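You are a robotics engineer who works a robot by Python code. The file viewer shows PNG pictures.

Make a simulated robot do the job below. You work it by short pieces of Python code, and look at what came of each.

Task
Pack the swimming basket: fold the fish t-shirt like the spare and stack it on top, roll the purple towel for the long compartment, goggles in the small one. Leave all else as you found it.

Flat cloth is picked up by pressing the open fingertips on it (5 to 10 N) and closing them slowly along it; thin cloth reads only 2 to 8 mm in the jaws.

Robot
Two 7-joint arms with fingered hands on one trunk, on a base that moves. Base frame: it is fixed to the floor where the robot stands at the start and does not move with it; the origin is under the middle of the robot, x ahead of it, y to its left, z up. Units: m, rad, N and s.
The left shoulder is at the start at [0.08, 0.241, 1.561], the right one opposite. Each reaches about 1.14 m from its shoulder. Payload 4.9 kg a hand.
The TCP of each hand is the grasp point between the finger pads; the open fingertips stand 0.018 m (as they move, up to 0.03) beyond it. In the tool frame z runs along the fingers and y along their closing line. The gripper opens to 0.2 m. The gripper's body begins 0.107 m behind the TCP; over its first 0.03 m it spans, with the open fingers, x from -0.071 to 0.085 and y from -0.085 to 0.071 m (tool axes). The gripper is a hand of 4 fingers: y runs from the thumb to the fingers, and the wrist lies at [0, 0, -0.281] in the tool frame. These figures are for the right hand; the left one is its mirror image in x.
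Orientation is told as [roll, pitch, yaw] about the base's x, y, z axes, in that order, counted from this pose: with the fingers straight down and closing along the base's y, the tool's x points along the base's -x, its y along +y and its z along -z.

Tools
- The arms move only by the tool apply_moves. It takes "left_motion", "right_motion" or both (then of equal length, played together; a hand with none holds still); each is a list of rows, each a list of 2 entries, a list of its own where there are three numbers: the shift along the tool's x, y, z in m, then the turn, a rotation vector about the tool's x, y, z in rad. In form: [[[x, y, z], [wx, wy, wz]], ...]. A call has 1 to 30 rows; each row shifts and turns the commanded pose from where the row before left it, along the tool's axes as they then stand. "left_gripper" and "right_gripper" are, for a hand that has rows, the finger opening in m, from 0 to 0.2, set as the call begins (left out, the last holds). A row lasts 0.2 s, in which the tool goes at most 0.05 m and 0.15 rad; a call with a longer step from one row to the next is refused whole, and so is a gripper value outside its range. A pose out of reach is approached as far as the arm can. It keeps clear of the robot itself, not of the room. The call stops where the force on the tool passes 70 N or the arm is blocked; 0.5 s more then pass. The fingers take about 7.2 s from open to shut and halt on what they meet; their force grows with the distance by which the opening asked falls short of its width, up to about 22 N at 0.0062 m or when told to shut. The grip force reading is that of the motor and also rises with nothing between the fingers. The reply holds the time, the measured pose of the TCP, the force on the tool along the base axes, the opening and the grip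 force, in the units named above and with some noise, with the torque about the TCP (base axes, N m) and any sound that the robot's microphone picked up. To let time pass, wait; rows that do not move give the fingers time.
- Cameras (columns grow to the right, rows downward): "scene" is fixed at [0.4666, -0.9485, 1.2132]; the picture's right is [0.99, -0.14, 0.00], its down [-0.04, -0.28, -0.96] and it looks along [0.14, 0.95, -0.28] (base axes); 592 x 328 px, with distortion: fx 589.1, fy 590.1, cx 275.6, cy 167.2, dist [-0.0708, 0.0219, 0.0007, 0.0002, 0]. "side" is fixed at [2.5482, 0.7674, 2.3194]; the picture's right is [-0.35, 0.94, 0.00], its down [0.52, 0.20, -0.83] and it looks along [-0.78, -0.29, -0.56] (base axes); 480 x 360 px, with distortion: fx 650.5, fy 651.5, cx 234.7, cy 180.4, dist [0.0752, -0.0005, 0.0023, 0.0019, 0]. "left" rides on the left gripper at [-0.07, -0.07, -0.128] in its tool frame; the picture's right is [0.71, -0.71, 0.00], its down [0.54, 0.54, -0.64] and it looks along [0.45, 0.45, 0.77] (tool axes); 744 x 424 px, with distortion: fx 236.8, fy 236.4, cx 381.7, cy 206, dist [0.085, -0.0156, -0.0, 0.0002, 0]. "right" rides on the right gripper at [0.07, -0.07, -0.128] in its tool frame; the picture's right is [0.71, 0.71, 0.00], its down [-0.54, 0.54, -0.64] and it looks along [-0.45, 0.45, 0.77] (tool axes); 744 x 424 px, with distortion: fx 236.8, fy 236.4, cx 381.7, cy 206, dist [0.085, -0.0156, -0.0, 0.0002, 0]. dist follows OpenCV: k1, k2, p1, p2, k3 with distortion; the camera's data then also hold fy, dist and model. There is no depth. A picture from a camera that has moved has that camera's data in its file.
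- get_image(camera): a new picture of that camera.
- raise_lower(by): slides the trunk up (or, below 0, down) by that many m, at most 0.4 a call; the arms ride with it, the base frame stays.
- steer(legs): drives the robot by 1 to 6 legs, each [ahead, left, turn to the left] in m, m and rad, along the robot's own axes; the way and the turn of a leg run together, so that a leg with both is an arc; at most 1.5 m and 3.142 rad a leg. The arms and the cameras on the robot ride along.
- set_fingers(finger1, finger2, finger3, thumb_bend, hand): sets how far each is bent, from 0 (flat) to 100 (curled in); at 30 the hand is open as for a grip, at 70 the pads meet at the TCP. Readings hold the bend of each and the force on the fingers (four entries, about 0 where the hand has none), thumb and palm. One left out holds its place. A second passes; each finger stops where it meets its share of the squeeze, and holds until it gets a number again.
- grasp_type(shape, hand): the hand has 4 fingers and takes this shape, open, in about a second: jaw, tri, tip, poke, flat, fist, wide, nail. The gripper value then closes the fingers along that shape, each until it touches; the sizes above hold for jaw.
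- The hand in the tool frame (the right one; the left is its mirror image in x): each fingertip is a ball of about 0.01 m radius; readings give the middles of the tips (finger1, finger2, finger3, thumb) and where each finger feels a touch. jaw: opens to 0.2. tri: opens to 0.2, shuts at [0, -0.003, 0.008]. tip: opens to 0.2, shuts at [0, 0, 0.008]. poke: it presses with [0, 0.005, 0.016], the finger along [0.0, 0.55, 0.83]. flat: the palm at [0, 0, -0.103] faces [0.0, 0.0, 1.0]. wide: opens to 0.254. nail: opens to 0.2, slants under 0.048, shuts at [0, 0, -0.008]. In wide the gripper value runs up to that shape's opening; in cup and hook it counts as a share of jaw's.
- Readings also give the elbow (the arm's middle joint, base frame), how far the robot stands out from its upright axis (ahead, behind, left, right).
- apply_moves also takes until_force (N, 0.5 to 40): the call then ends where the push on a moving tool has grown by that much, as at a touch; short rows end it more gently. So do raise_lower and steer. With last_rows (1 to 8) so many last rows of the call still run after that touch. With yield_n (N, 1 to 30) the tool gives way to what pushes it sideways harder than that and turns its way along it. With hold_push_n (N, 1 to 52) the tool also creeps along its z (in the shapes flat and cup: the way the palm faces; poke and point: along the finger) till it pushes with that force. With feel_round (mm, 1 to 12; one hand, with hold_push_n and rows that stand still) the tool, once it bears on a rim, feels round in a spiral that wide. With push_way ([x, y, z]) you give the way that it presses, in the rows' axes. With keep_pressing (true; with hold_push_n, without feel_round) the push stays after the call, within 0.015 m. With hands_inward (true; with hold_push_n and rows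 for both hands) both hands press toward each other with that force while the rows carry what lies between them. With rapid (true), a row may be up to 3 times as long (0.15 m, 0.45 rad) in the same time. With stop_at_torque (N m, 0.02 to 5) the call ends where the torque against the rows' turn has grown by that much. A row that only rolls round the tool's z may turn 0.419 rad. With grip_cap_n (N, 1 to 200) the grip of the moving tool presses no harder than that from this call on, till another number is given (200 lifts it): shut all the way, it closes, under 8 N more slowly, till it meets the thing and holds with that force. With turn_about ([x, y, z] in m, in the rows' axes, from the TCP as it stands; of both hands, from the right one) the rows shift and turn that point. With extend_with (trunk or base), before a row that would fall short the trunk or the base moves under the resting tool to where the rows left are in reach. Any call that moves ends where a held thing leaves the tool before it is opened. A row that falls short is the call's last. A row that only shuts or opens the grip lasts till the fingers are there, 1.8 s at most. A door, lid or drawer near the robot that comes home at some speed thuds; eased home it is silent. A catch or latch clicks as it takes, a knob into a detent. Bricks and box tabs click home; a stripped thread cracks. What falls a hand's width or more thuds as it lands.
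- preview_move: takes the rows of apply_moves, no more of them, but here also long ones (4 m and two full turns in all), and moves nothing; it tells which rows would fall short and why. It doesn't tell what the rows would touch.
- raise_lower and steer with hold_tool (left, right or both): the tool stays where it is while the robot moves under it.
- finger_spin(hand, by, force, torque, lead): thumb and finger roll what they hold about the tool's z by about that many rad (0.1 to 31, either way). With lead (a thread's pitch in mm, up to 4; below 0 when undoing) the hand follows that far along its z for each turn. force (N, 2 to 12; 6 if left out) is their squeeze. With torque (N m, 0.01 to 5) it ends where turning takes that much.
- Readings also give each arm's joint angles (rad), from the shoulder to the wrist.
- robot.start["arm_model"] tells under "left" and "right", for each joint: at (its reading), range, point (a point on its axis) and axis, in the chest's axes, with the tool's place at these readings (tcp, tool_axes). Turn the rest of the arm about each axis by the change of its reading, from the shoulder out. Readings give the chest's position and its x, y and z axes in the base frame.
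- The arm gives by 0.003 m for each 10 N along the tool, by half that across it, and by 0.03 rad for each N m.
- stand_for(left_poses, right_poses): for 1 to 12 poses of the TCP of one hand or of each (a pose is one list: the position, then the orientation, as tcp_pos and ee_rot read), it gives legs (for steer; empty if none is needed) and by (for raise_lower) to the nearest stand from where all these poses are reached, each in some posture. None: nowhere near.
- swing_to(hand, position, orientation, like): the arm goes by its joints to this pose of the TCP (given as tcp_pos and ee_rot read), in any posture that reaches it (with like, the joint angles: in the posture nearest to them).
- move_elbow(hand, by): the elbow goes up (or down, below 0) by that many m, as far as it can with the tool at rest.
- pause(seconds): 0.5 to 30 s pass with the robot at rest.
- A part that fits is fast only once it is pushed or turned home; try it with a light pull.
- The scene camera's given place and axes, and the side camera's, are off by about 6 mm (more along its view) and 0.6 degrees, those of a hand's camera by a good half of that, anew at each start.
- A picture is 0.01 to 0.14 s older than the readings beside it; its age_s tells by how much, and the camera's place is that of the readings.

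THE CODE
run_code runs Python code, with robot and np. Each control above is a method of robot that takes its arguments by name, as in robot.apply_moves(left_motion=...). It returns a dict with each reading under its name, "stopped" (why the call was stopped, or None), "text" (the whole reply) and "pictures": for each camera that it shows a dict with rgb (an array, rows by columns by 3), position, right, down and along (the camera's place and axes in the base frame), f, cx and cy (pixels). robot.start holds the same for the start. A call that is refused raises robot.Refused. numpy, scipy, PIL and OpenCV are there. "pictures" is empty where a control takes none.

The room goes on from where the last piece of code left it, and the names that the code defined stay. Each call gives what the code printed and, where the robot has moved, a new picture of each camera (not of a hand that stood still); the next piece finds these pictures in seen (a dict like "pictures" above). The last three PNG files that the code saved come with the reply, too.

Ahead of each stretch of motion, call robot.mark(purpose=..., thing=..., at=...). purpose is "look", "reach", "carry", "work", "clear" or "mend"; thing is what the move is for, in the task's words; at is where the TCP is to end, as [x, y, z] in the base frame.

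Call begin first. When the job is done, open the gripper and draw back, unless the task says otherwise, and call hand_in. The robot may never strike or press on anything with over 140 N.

Request:
begin()

```text
The code runs in /workdir/runs/start0.
clock: 0.0
left_tcp_pos: [0.5482, 0.2115, 0.9452]
left_ee_rot: [-0.002, 0.002, 0.0]
left_ft_force: [0.0, 0.0, 0.0]
left_wrist_torque: [0.0, 0.0, 0.0]
left_grip_width: 0.1999
left_finger_force: 0.0
left_shape: jaw
left_bend: [30.0, 30.0, 30.0, 30.0]
left_finger forces: [0.0, 0.0, 0.0, 0.1, 0.0, 0.0]
left_fingertips: [[-0.1099, 0.0, 0.0082], [0.0006, 0.11, 0.0082], [0.11, -0.0001, 0.0082], [-0.0003, -0.1104, 0.0077]]
left_joint angles: [1.162, 0.67, -1.761, 1.887, 0.66, -1.703, 2.323]
left_elbow: [0.225, 0.474, 1.206]
right_tcp_pos: [0.5543, -0.1926, 0.9675]
right_ee_rot: [0.0, 0.0, 0.0]
right_ft_force: [0.0, 0.0, 0.0]
right_wrist_torque: [0.0, 0.0, 0.0]
right_grip_width: 0.1999
right_finger_force: 0.0
right_shape: jaw
right_bend: [30.0, 30.0, 30.0, 30.0]
right_finger forces: [0.0, 0.0, 0.0, 0.0, 0.0, 0.1]
right_fingertips: [[0.1092, 0.0, 0.0078], [-0.0007, 0.1093, 0.0088], [-0.109, -0.0003, 0.0084], [0.0004, -0.1094, 0.0075]]
right_joint angles: [-1.281, 0.749, 1.754, 1.908, -0.738, -1.695, -2.222]
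right_elbow: [0.204, 0.034, 1.229]
trunk travel left (down, up): [-0.579, 0.261]
robot x, y, heading: [0.0012, 0.0015, 0.005]
stands out: [0.67, 0.3, 0.57, 0.34]
chest position: [0.0053, 0.0024, 1.5612]
chest axes: [[1.0, 0.0, -0.0034], [0.0, 1.0, -0.0015], [0.0034, 0.0015, 1.0]]
at 0 s; pictures: scene, right, left, side
```

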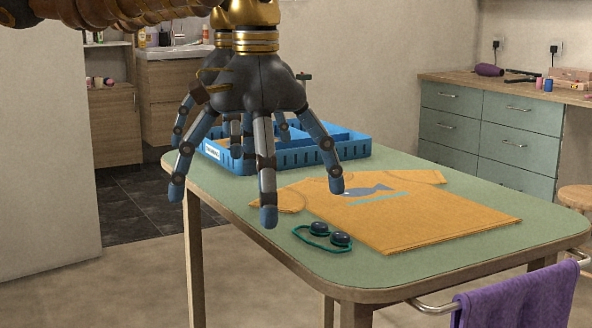

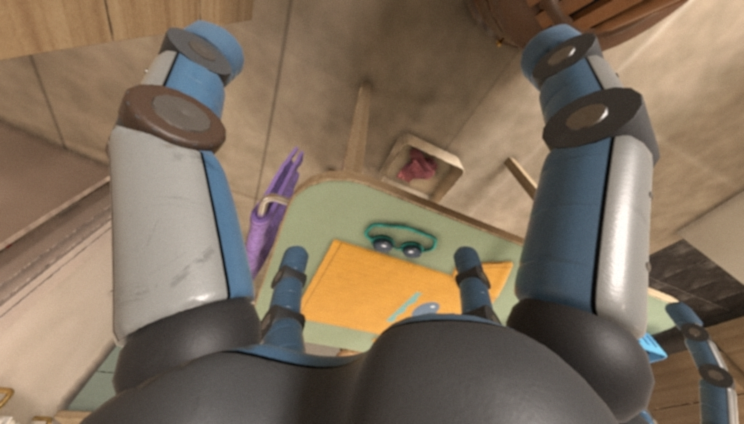

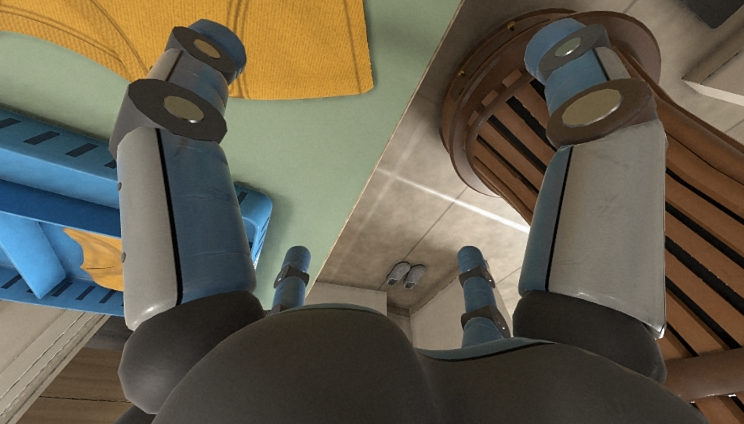

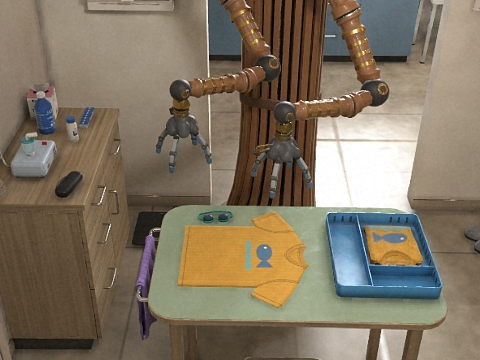

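```python
import numpy as np, cv2
from PIL import Image
S=robot.start
print(S.keys())
for k,v in S['pictures'].items():
    print(k,{a:(b if a!='rgb' else b.shape) for a,b in v.items()})
print(S['arm_model'])
def crop(p,box,scale,name):
    im=Image.fromarray(p['rgb'] if isinstance(p,dict) else p).crop(box)
    im=im.resize((int(im.width*scale),int(im.height*scale)),Image.BICUBIC); im.save(name)
crop(S['pictures']['side'],(120,180,460,350),4,'a.png')
crop(S['pictures']['scene'],(150,90,592,328),3,'b.png')
```

```text
dict_keys(['stopped', 'text', 'clock', 'left_tcp_pos', 'left_ee_rot', 'left_ft_force', 'left_wrist_torque', 'left_grip_width', 'left_finger_force', 'left_shape', 'left_bend', 'left_finger forces', 'left_fingertips', 'left_joint angles', 'left_elbow', 'right_tcp_pos', 'right_ee_rot', 'right_ft_force', 'right_wrist_torque', 'right_grip_width', 'right_finger_force', 'right_shape', 'right_bend', 'right_finger forces', 'right_fingertips', 'right_joint angles', 'right_elbow', 'trunk travel left (down, up)', 'robot x, y, heading', 'stands out', 'chest position', 'chest axes', 'pictures', 'arm_model'])
scene {'position': array([ 0.4666, -0.9485,  1.2132]), 'right': array([ 0.9895, -0.1442,  0.    ]), 'down': array([-0.0401, -0.2751, -0.9606]), 'along': array([ 0.1385,  0.9506, -0.278 ]), 'f': 589.1, 'cx': 275.6, 'cy': 167.2, 'fy': 590.1, 'dist': array([-0.0708,  0.0219,  0.0007,  0.0002,  0.    ]), 'model': 'radial', 'age_s': 0.042, 'rgb': (328, 592, 3)}
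right {'position': array([ 0.4848, -0.2619,  1.0968]), 'right': array([-7.071e-01,  7.071e-01,  6.000e-04]), 'down': array([0.5424, 0.5418, 0.6421]), 'along': array([ 0.4537,  0.4543, -0.7667]), 'f': 236.8, 'cx': 381.7, 'cy': 206.0, 'fy': 236.4, 'dist': array([ 0.085 , -0.0156, -0.    ,  0.0002,  0.    ]), 'model': 'radial', 'age_s': 0.016, 'rgb': (424, 744, 3)}
left {'position': array([0.6186, 0.1425, 1.073 ]), 'right': array([-0.7068, -0.7075,  0.0018]), 'down': array([-0.5407,  0.5417,  0.6436]), 'along': array([-0.4564,  0.4539, -0.7654]), 'f': 236.8, 'cx': 381.7, 'cy': 206.0, 'fy': 236.4, 'dist': array([ 0.085 , -0.0156, -0.    ,  0.0002,  0.    ]), 'model': 'radial', 'age_s': 0.018, 'rgb': (424, 744, 3)}
side {'position': array([2.5482, 0.7674, 2.3194]), 'right': array([-0.3533,  0.9355,  0.    ]), 'down': array([ 0.5213,  0.1969, -0.8304]), 'along': array([-0.7768, -0.2934, -0.5572]), 'f': 650.5, 'cx': 234.7, 'cy': 180.4, 'fy': 651.5, 'dist': array([ 0.0752, -0.0005,  0.0023,  0.0019,  0.    ]), 'model': 'radial', 'age_s': 0.051, 'rgb': (360, 480, 3)}
{'left': {'at': [1.16256, 0.66951, -1.76104, 1.88757, 0.66026, -1.70257, 2.32303], 'range': [[-1.8675, 1.8675], [-1.15192, 2.16421], [-2.56563, 2.56563], [0.03491, 2.56563], [-2.86234, 2.86234], [-2.00713, 2.00713], [-3.00197, 3.00197]], 'point': [[0.0743, 0.2384, 0.1111], [0.0747, 0.2386, 0.0008], [0.1081, 0.3151, -0.1042], [0.2209, 0.472, -0.3539], [0.3371, 0.3983, -0.3685], [0.5402, 0.2081, -0.3308], [0.5406, 0.2083, -0.4008]], 'axis': [[-0.0034, -0.0015, 1.0], [0.9178, -0.397, 0.0025], [-0.249, -0.5707, 0.7825], [-0.4771, -0.6308, -0.612], [-0.7234, 0.6773, -0.1342], [-0.683, -0.7304, -0.0052], [-0.0056, -0.0019, 1.0]], 'slides': [False, False, False, False, False, False, False], 'tcp': [0.5418, 0.2087, -0.6115],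 'tool_axes': [[-1.0, -0.0005, -0.0056], [-0.0005, 1.0, 0.0019], [0.0056, 0.0019, -1.0]]}, 'right': {'at': [-1.2809, 0.74927, 1.75388, 1.90712, -0.73862, -1.69384, -2.22128], 'range': [[-1.8675, 1.8675], [-1.15192, 2.16421], [-2.56563, 2.56563], [0.03491, 2.56563], [-2.86234, 2.86234], [-2.00713, 2.00713], [-3.00197, 3.00197]], 'point': [[0.0743, -0.2435, 0.1103], [0.0747, -0.2433, 0.0], [0.1011, -0.1556, -0.098], [0.2003, 0.0321, -0.3317], [0.3246, -0.0273, -0.3452], [0.546, -0.1962, -0.3097], [0.5464, -0.196, -0.3797]], 'axis': [[0.0034, 0.0015, -1.0], [0.9583, -0.2859, 0.0028], [0.1972, 0.6538, -0.7306], [-0.3779, -0.6369, -0.672], [0.7888, -0.6015, 0.1264], [-0.6058, -0.7956, -0.0055], [0.0062, 0.0022, -1.0]], 'slides': [False, False, False, False, False, False, False], 'tcp': [0.5478, -0.1956, -0.5904], 'tool_axes': [[-1.0, 0.0003, -0.0062], [0.0003, 1.0, 0.0022], [0.0062, 0.0022, -1.0]]}}
at 0 s; pictures: a.png, b.png
```

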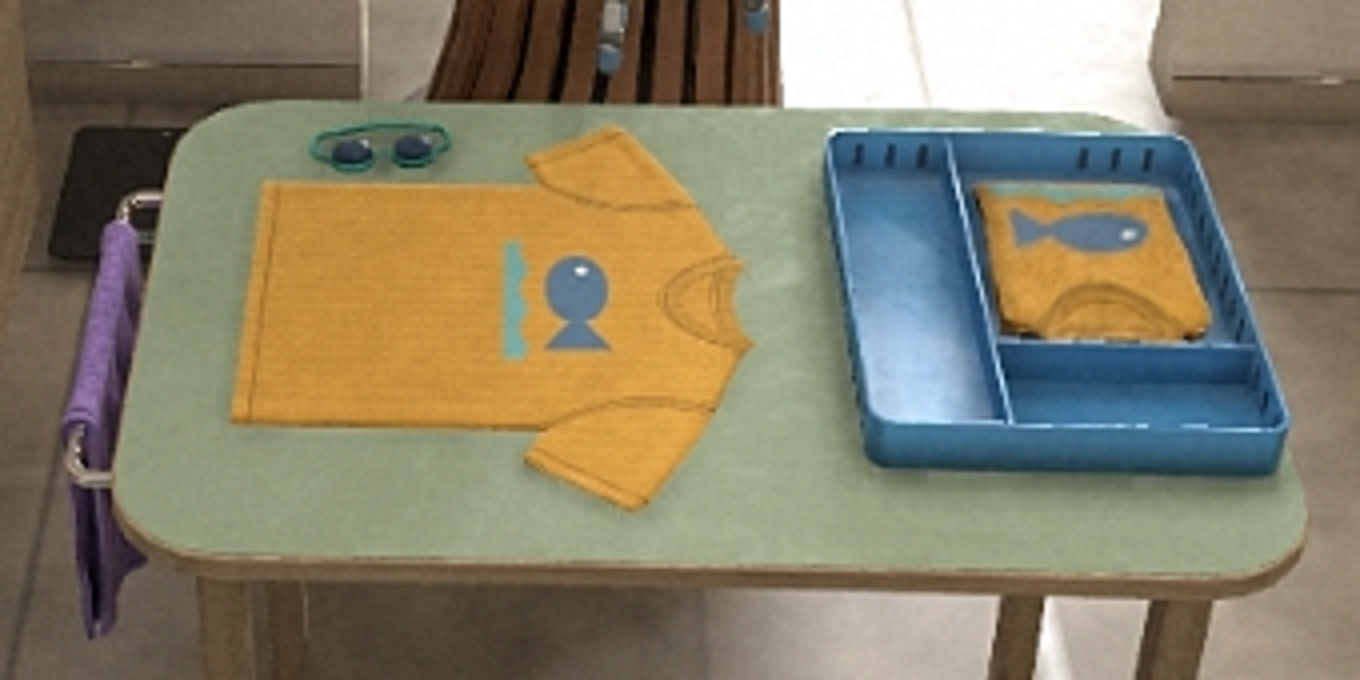

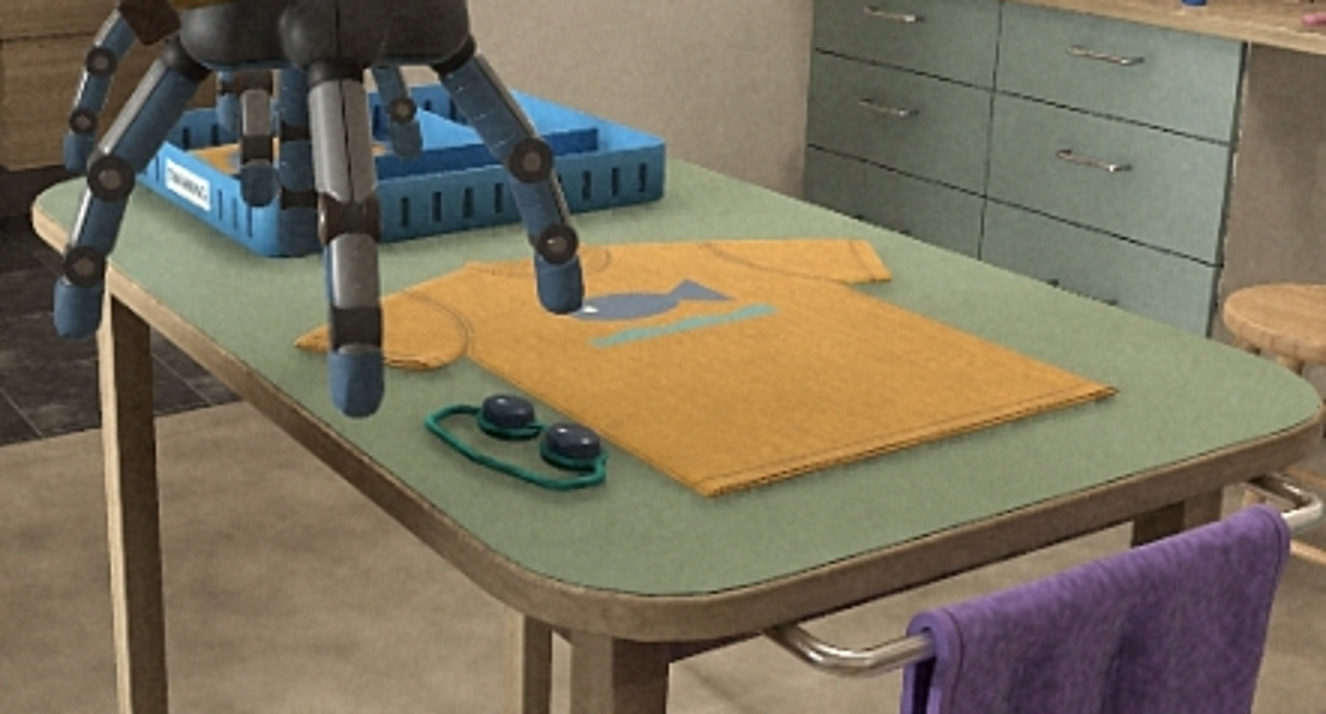

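```python
def avg(cam,n=8):
    ps=[robot.get_image(camera=cam) for i in range(n)]
    ps=[p['pictures'][cam] for p in ps]
    q=dict(ps[-1]); q['rgb']=np.mean([p['rgb'].astype(float) for p in ps],0).round().astype(np.uint8)
    return q
P0={c:avg(c) for c in ['side','scene','left','right']}
def K(p): return np.array([[p['f'],0,p['cx']],[0,p.get('fy',p['f']),p['cy']],[0,0,1.]])
def Rc(p): return np.array([p['right'],p['down'],p['along']])
def ray(p,u,v):
    x=cv2.undistortPointsIter(np.array([[[u,v]]],float),K(p),np.array(p['dist'],float),None,None,(3,100,1e-9))[0,0]
    d=Rc(p).T@np.array([x[0],x[1],1.]); return d/np.linalg.norm(d)
def onz(p,u,v,z):
    d=ray(p,u,v); o=np.array(p['position']); return o+d*(z-o[2])/d[2]
def proj(p,X):
    X=np.atleast_2d(np.array(X,float)); Y=(X-p['position'])@Rc(p).T
    return cv2.projectPoints(Y,np.zeros(3),np.zeros(3),K(p),np.array(p['dist'],float))[0][:,0]
def tri(obs):
    A=np.zeros((3,3));b=np.zeros(3)
    for p,u,v in obs:
        d=ray(p,u,v);M=np.eye(3)-np.outer(d,d);A+=M;b+=M@p['position']
    X=np.linalg.solve(A,b)
    return X,[np.round(proj(p,X)[0]-[u,v],1) for p,u,v in obs]
np.set_printoptions(precision=4,suppress=True,linewidth=160)
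sd=lambda x,y:(P0['side'],120+x/4-0.5,180+y/4-0.5)
sc=lambda x,y:(P0['scene'],150+x/3-0.5,90+y/3-0.5)
print('hem near',tri([sd(265,182),sc(708,494)]))
print('hem far',tri([sd(232,421),sc(1117,392)]))
print('far sleeve low',tri([sd(525,458),sc(892,279)]))
print('far sleeve top',tri([sd(637,512),sc(866,241)]))
print('near sleeve top',tri([sd(614,126),sc(294,345)]))
print('goggle1',tri([sd(352,152),sc(570,438)]))
print('goggle2',tri([sd(415,148),sc(507,408)]))
print('eye',tri([sd(581,271),sc(589,309)]))
crop(P0['side'],(310,195,460,310),9,'a.png')
crop(P0['left'],(0,0,400,330),3,'b.png')
crop(P0['right'],(220,120,560,370),4,'c.png')
print(robot.get_image(camera='side')['text'])
```

```text
hem near (array([ 0.7778, -0.0962,  0.8039]), [array([ 0.9, -0.9]), array([2.4, 2. ])])
hem far (array([1.0875, 0.0135, 0.804 ]), [array([ 1.1, -0.8]), array([2.2, 1.3])])
far sleeve low (array([1.0422, 0.2586, 0.8044]), [array([ 0.9, -0.9]), array([1.5, 1.2])])
far sleeve top (array([1.0662, 0.3633, 0.8029]), [array([ 1., -1.]), array([1.4, 1.2])])
near sleeve top (array([0.5757, 0.1844, 0.8023]), [array([ 0.4, -0.7]), array([1.1, 1.2])])
goggle1 (array([ 0.716 , -0.0322,  0.8137]), [array([ 0.9, -1.1]), array([2.4, 2.2])])
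goggle2 (array([0.6897, 0.0214, 0.8133]), [array([ 0.7, -1. ]), array([1.8, 1.7])])
eye (array([0.7949, 0.225 , 0.803 ]), [array([ 0.8, -1.1]), array([1.6, 1.5])])
taken
at 0 s; pictures: a.png, b.png, c.png
```

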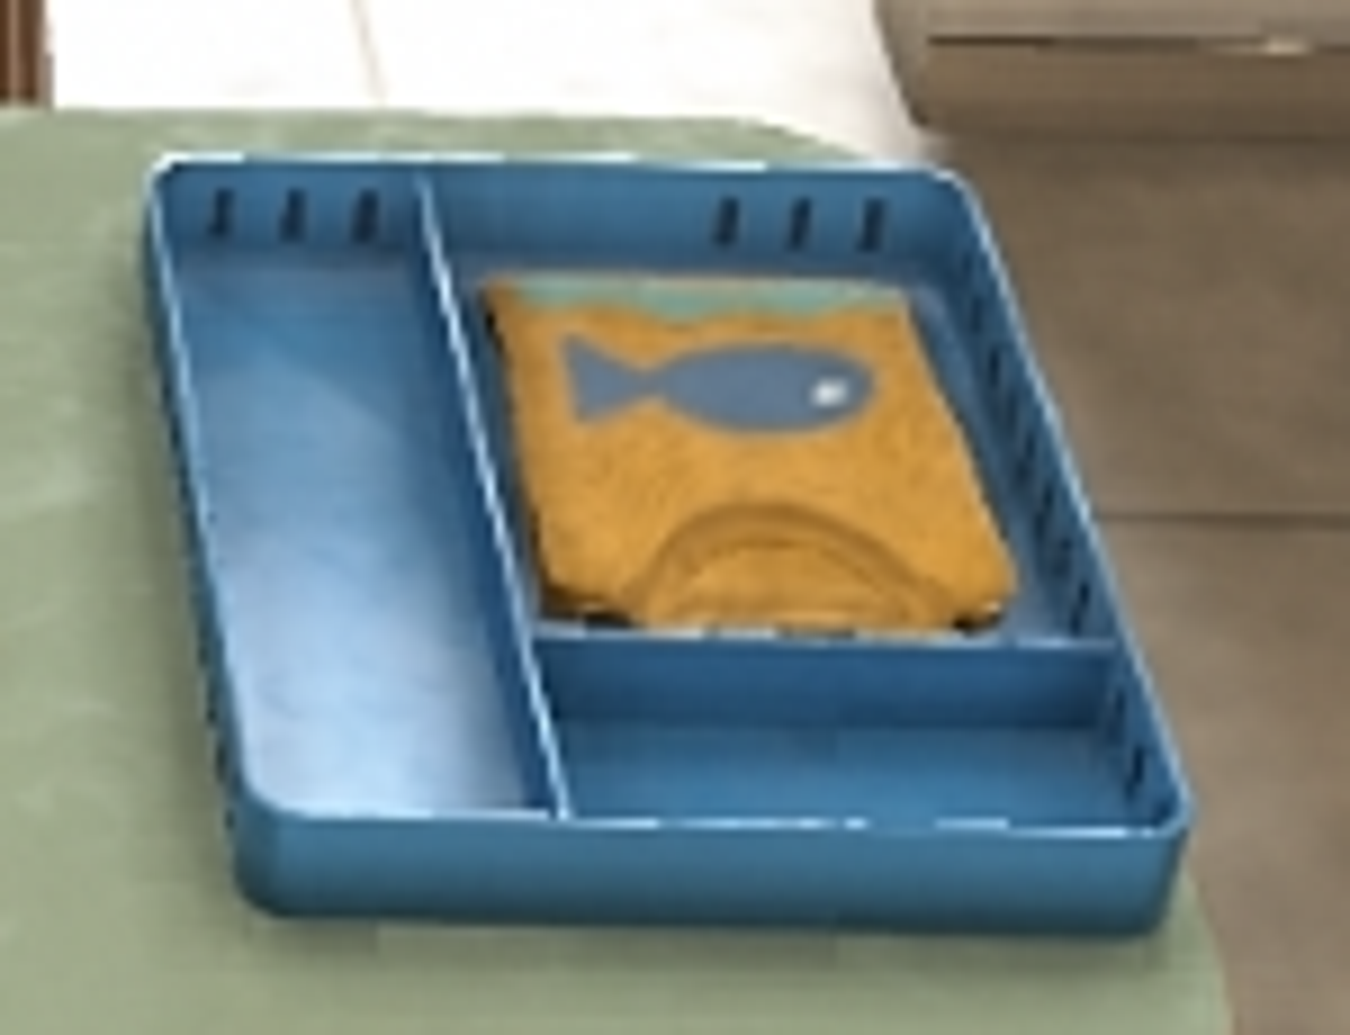

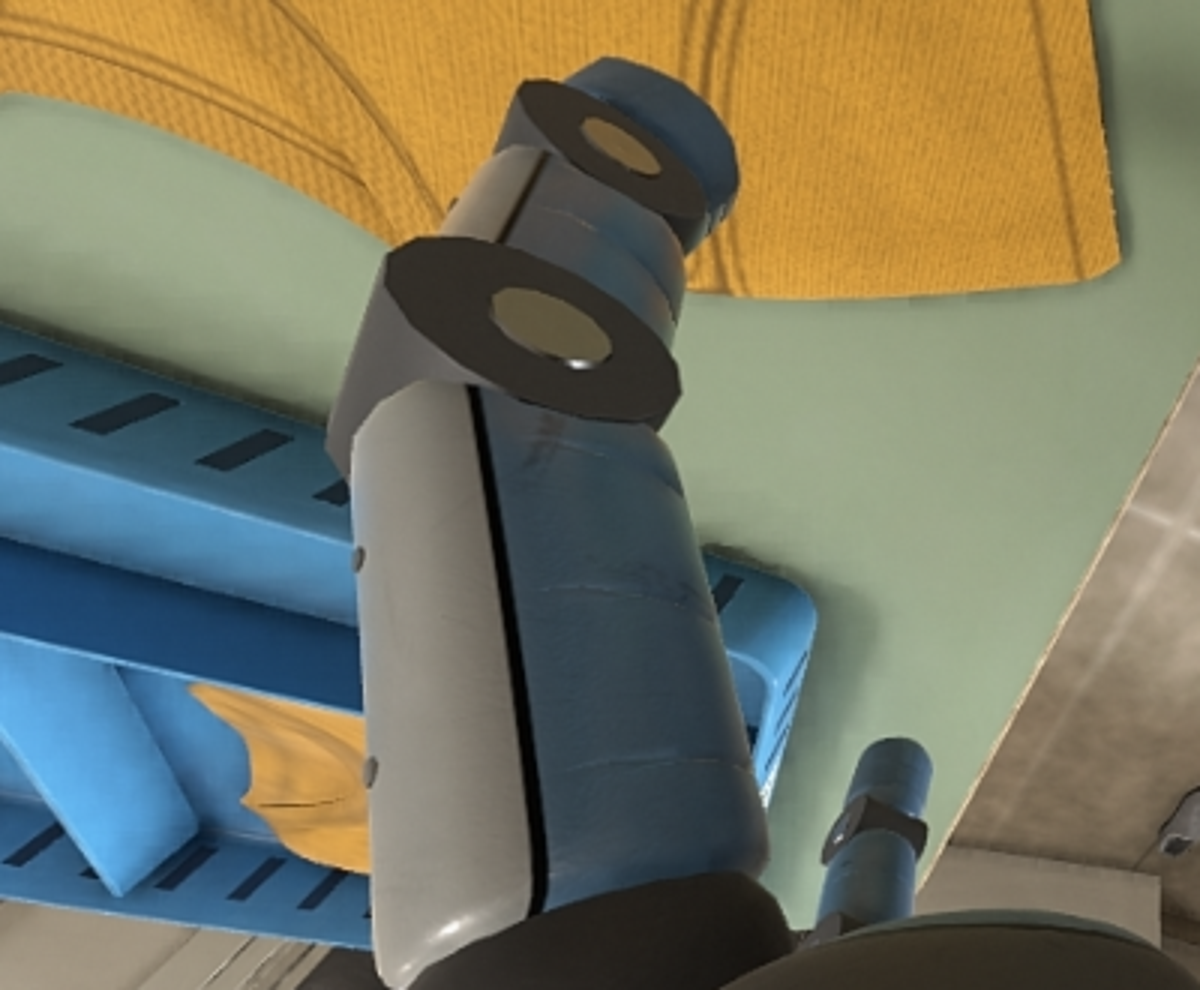

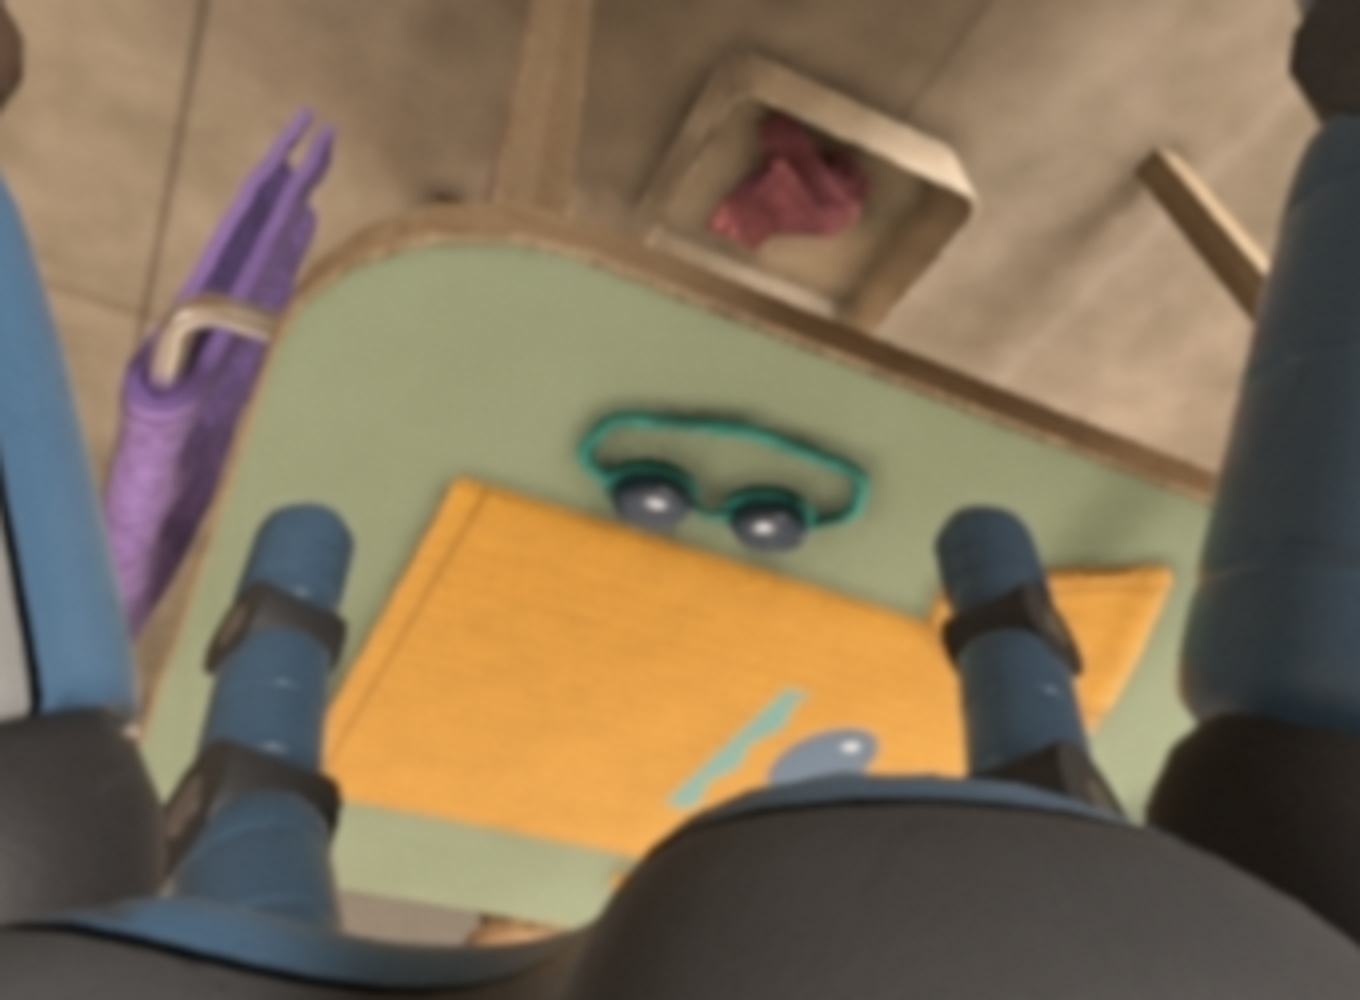

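```python
from scipy.spatial.transform import Rotation as Rot
from scipy.optimize import least_squares
rt=lambda x,y:(P0['right'],220+x/4-0.5,120+y/4-0.5)
lf=lambda x,y:(P0['left'],x/3-0.5,y/3-0.5)
print(tri([sc(708,494),rt(457,479)]), tri([sd(265,182),rt(457,479)]))
print(tri([sc(294,345),rt(1173,568)]), tri([lf(1121,263),rt(1173,568)]),tri([lf(1121,263),sc(294,345)]),tri([lf(1121,263),sd(614,126)]))
print(tri([sc(589,309),rt(851,746)]), tri([sd(581,271),rt(851,746)]))
crop(P0['side'],(165,200,325,320),8,'a.png')
crop(P0['scene'],(230,150,550,290),4.5,'b.png')
crop(P0['side'],(120,210,200,350),8,'c.png')
```

```text
(array([ 0.7732, -0.0957,  0.807 ]), [array([-0.3,  0.2]), array([-0.1,  0.3])]) (array([ 0.7796, -0.0958,  0.8013]), [array([ 0.9, -0.1]), array([-1.9, -0.4])])
(array([0.576 , 0.1911, 0.8033]), [array([ 0.9, -0.4]), array([ 0.7, -0.7])]) (array([0.578 , 0.1954, 0.8016]), [array([-0.3, -0.7]), array([ 0.4, -0.1])]) (array([0.5759, 0.1961, 0.8005]), [array([0.7, 1.1]), array([0.6, 0.1])]) (array([0.5805, 0.1898, 0.8053]), [array([ 1.6, -6.1]), array([ 1.4, -0.4])])
(array([0.7868, 0.2091, 0.8123]), [array([ 0. , -0.1]), array([-0. , -0.1])]) (array([0.7984, 0.2245, 0.8018]), [array([ 0.4, -0.3]), array([-0.7, -0.3])])
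at 0 s; pictures: a.png, b.png, c.png
```

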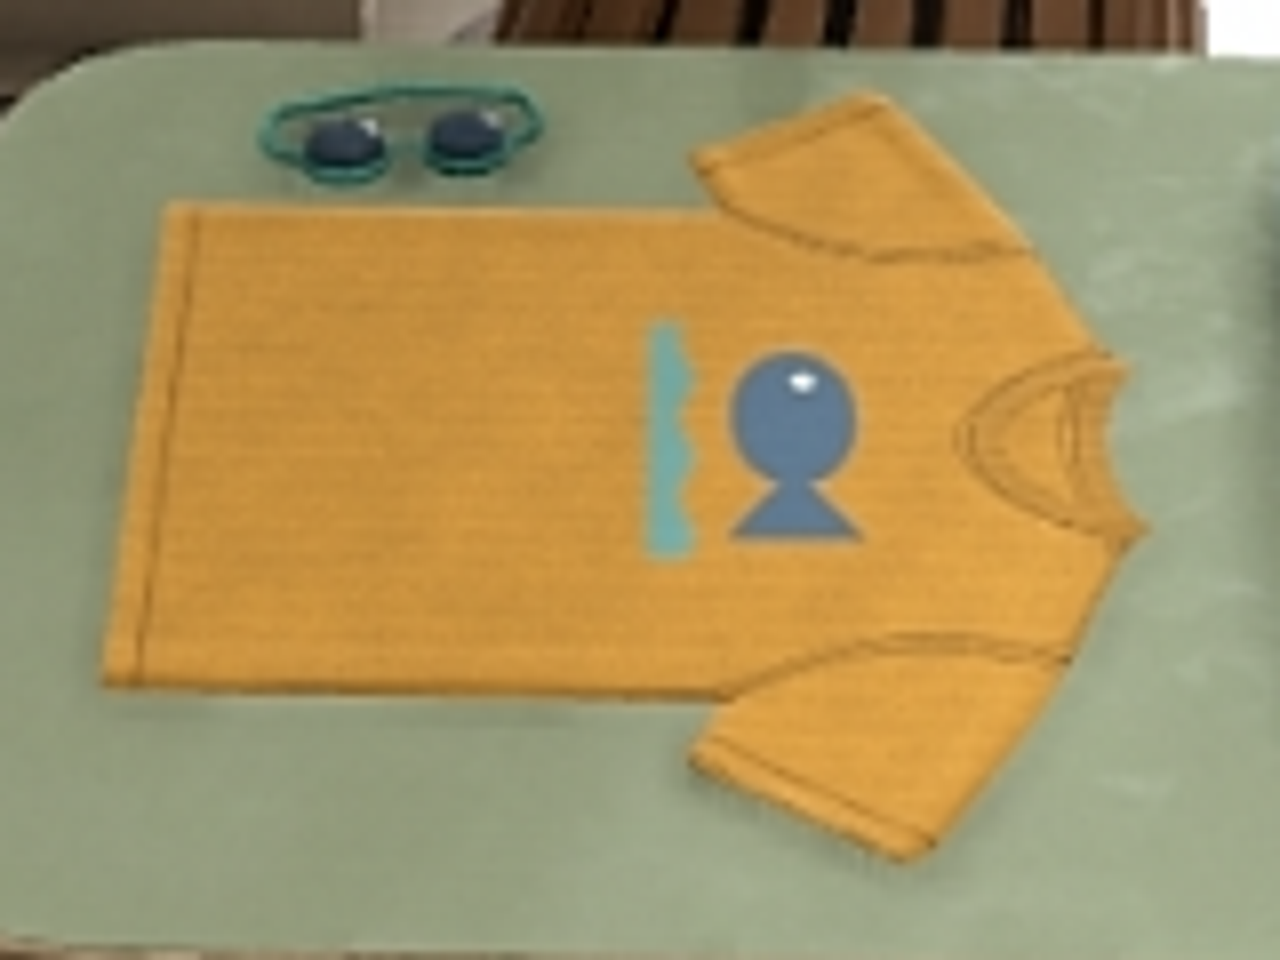

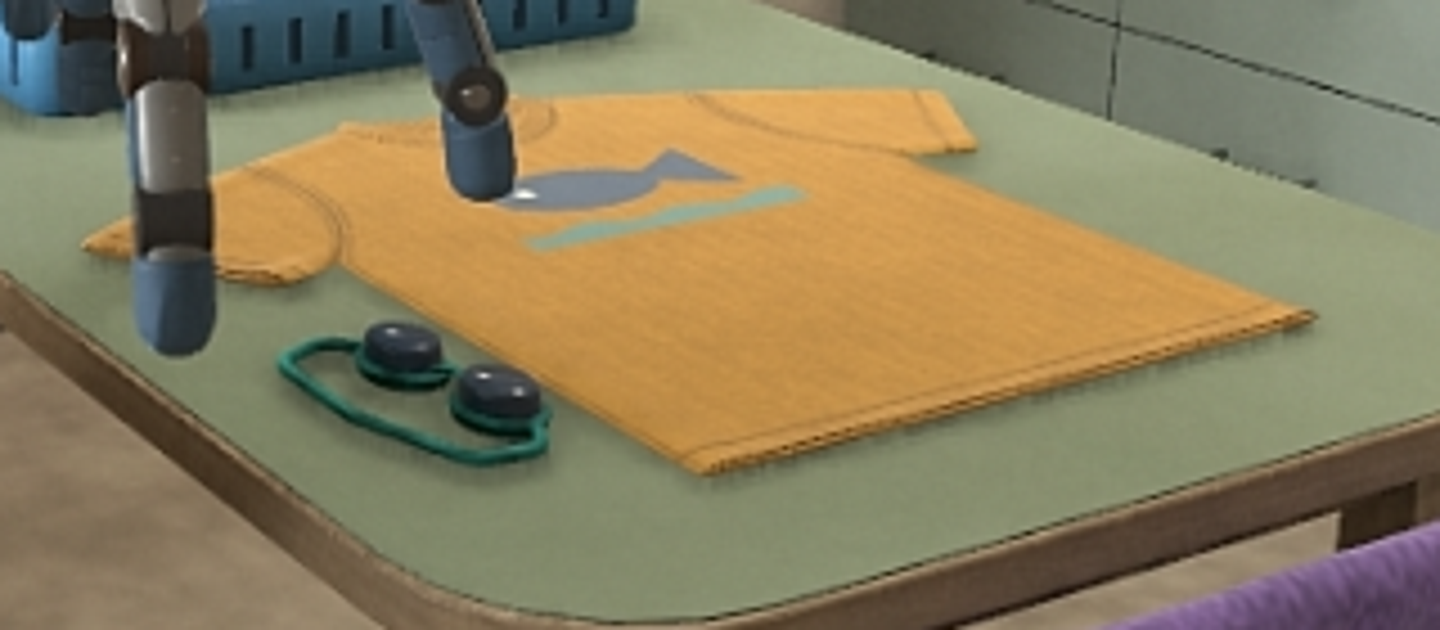

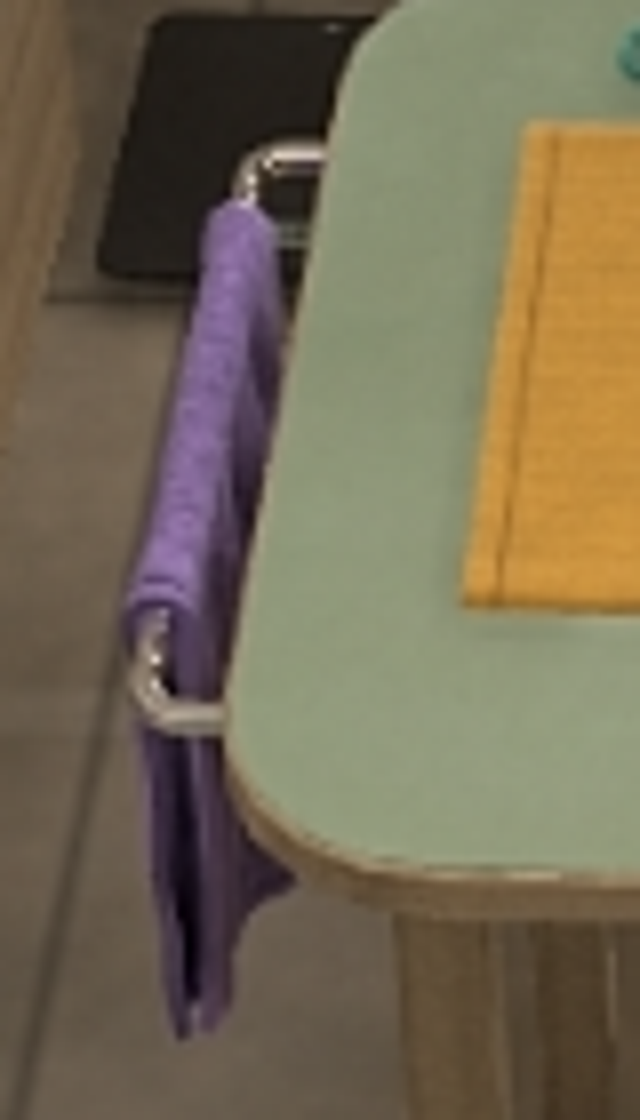

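```python
sd=lambda x,y:('side',165+x/8-0.5,200+y/8-0.5)
sc=lambda x,y:('scene',230+x/4.5-0.5,150+y/4.5-0.5)
rt=lambda x,y:('right',220+x/4-0.5,120+y/4-0.5)
lf=lambda x,y:('left',x/3-0.5,y/3-0.5)
OBS={'hemN':[sd(166,203),sc(703,468),rt(457,479)],'hemF':[sd(101,684),sc(1319,313)],
'fsl':[sd(688,763),sc(977,147)],'fst':[sd(917,862),sc(938,90)],'nst':[sd(873,91),sc(80,244),rt(1173,568),lf(1121,263)],
'eye':[sd(802,381),sc(524,193),rt(851,746)],'tl':[sd(727,539),sc(744,178)],'tt':[sd(867,541),sc(672,147)],
'wn':[sd(647,319),sc(538,253),rt(787,688)],'wf':[sd(643,559),sc(810,196),rt(666,803)],'nkN':[sd(1131,365),sc(343,123)]}
cams=['side','scene','right','left']
def adj(p,d):
    q=dict(p); R=Rot.from_rotvec(d[:3]).as_matrix()
    for k in ['right','down','along']: q[k]=R@p[k]
    q['position']=p['position']+d[3:6]; return q
names=list(OBS)
X0=np.array([tri([(P0[c],u,v) for c,u,v in OBS[n]])[0] for n in names])
def res(x):
    C={c:adj(P0[c],x[6*i:6*i+6]) for i,c in enumerate(cams)}
    X=x[24:-1].reshape(-1,3); r=[]
    for n,Xp in zip(names,X):
        for c,u,v in OBS[n]: r+=list((proj(C[c],Xp)[0]-[u,v])/0.4)
        r.append((Xp[2]-x[-1])/0.0015)
    for i,c in enumerate(cams):
        s=1 if i<2 else .55
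        r+=list(x[6*i:6*i+3]/(0.006*s))+list(x[6*i+3:6*i+6]/(0.004*s))
    return np.array(r)
sol=least_squares(res,np.r_[np.zeros(24),X0.ravel(),0.803]); x=sol.x
print(sol.cost,x[:24].reshape(4,6),x[-1])
PT=dict(zip(names,x[24:-1].reshape(-1,3))); print(PT)
DC={c:x[6*i:6*i+6] for i,c in enumerate(cams)}
def fix(p,c):
    if c in('side','scene'): return adj(p,DC[c])
    # hand: correction in camera frame
    Ra=Rc(P0[c]); Rb=Rc(p); M=Rb.T@Ra
    return adj(p,np.r_[M@DC[c][:3],M@DC[c][3:]])
C0={c:fix(P0[c],c) for c in cams}
d=PT['hemF']-PT['hemN']; print(np.degrees(np.arctan2(d[1],d[0])),np.linalg.norm(d))
for uv in [(120+260/4,180+101/4),(120+1080/4,180+113/4),(120+200/4,180+555/4),(120+1200/4,180+577/4)]:
    print(onz(C0['side'],uv[0]-.5,uv[1]-.5,0.797))
```

```text
9.951757130140034 [[-0.0008 -0.0004 -0.0049 -0.0006  0.0002 -0.0004]
 [ 0.0034  0.0064 -0.0051  0.0004 -0.0021 -0.0028]
 [ 0.     -0.0016  0.0024 -0.0002  0.0004  0.001 ]
 [ 0.0001 -0.0002 -0.      0.0003  0.0002 -0.    ]] 0.802437736067378
{'hemN': array([ 0.7785, -0.0914,  0.803 ]), 'hemF': array([1.0907, 0.0162, 0.8028]), 'fsl': array([1.0464, 0.264 , 0.8024]), 'fst': array([1.0697, 0.3684, 0.8023]), 'nst': array([0.5778, 0.1956, 0.8026]), 'eye': array([0.7981, 0.2308, 0.8024]), 'tl': array([0.9107, 0.2346, 0.8028]), 'tt': array([0.892 , 0.2916, 0.8026]), 'wn': array([0.7829, 0.1508, 0.8026]), 'wf': array([0.9335, 0.2047, 0.8019]), 'nkN': array([0.7355, 0.3672, 0.8015])}
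19.018911822365354 0.3302083372342363
[ 0.6545 -0.1513  0.797 ]
[0.3913 0.6127 0.797 ]
[1.2309 0.0546 0.797 ]
[0.9752 0.7986 0.797 ]
at 0 s; pictures: none, as the robot has not moved
```

```python
TH=np.radians(19.0)
EA=np.array([np.cos(TH),np.sin(TH),0]);EB=np.array([-np.sin(TH),np.cos(TH),0]);EZ=np.array([0,0,1.])
RT=np.array([EA,EB,EZ]).T
def W(a,b=None,z=None):
    v=np.array(a,float) if b is None else np.array([a,b,z],float)
    return v@RT.T
def T(X): return np.array(X)@RT
def ortho(p,z,ar=(0.5,1.25),br=(-0.55,0.6),s=1200,name=None,grid=0.05):
    # picture: right = -b (robot's right), up = +a
    nb=int((br[1]-br[0])*s);na=int((ar[1]-ar[0])*s)
    B,A=np.meshgrid(br[1]-(np.arange(nb)+.5)/s,ar[1]-(np.arange(na)+.5)/s)
    X=W(np.stack([A,B,np.full_like(A,z)],-1).reshape(-1,3))
    Y=(X-p['position'])@Rc(p).T
    xn=Y[:,0]/Y[:,2];yn=Y[:,1]/Y[:,2];r2=xn**2+yn**2;k=p['dist']
    f=1+k[0]*r2+k[1]*r2**2
    u=p['f']*(xn*f+2*k[2]*xn*yn+k[3]*(r2+2*xn**2))+p['cx'];v=p['fy']*(yn*f+k[2]*(r2+2*yn**2)+2*k[3]*xn*yn)+p['cy']
    bad=(Y[:,2]<0.01)|(r2>3.6);u[bad]=-10;v[bad]=-10
    im=cv2.remap(p['rgb'],u.reshape(na,nb).astype(np.float32),v.reshape(na,nb).astype(np.float32),cv2.INTER_CUBIC)
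    if grid:
        ov=im.copy()
        for a in np.arange(np.ceil(ar[0]/grid)*grid,ar[1],grid):
            y=int((ar[1]-a)*s);cv2.line(ov,(0,y),(nb,y),(255,255,255),1)
        for b in np.arange(np.ceil(br[0]/grid)*grid,br[1],grid):
            x=int((br[1]-b)*s);cv2.line(ov,(x,0),(x,na),(255,255,255),1)
        im=cv2.addWeighted(im,.7,ov,.3,0)
        for a in np.arange(np.ceil(ar[0]/grid)*grid,ar[1],grid):
            cv2.putText(im,'%.2f'%a,(0,int((ar[1]-a)*s)+4),0,.42,(255,255,0),1,cv2.LINE_AA)
        for b in np.arange(np.ceil(br[0]/grid)*grid,br[1],grid):
            cv2.putText(im,'%.2f'%b,(int((br[1]-b)*s)-18,12),0,.42,(255,255,0),1,cv2.LINE_AA)
    if name: Image.fromarray(im).save(name)
    return im
for n in PT: print(n,T(PT[n]))
ortho(C0['side'],0.802,name='a.png');
ortho(C0['side'],0.815,ar=(0.55,1.1),br=(0.15,0.6),s=2000,name='b.png');
ortho(C0['left'],0.802,ar=(0.5,1.1),br=(-0.1,0.6),s=1500,name='c.png');
```

```text
hemN [ 0.7063 -0.3399  0.803 ]
hemF [ 1.0365 -0.3398  0.8028]
fsl [ 1.0753 -0.0911  0.8024]
fst [1.1313 0.0001 0.8023]
nst [ 0.61   -0.0032  0.8026]
eye [ 0.8298 -0.0416  0.8024]
tl [ 0.9375 -0.0747  0.8028]
tt [ 0.9384 -0.0147  0.8026]
wn [ 0.7893 -0.1123  0.8026]
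wf [ 0.9493 -0.1103  0.8019]
nkN [0.8149 0.1077 0.8015]
at 0 s; pictures: a.png, b.png, c.png
```

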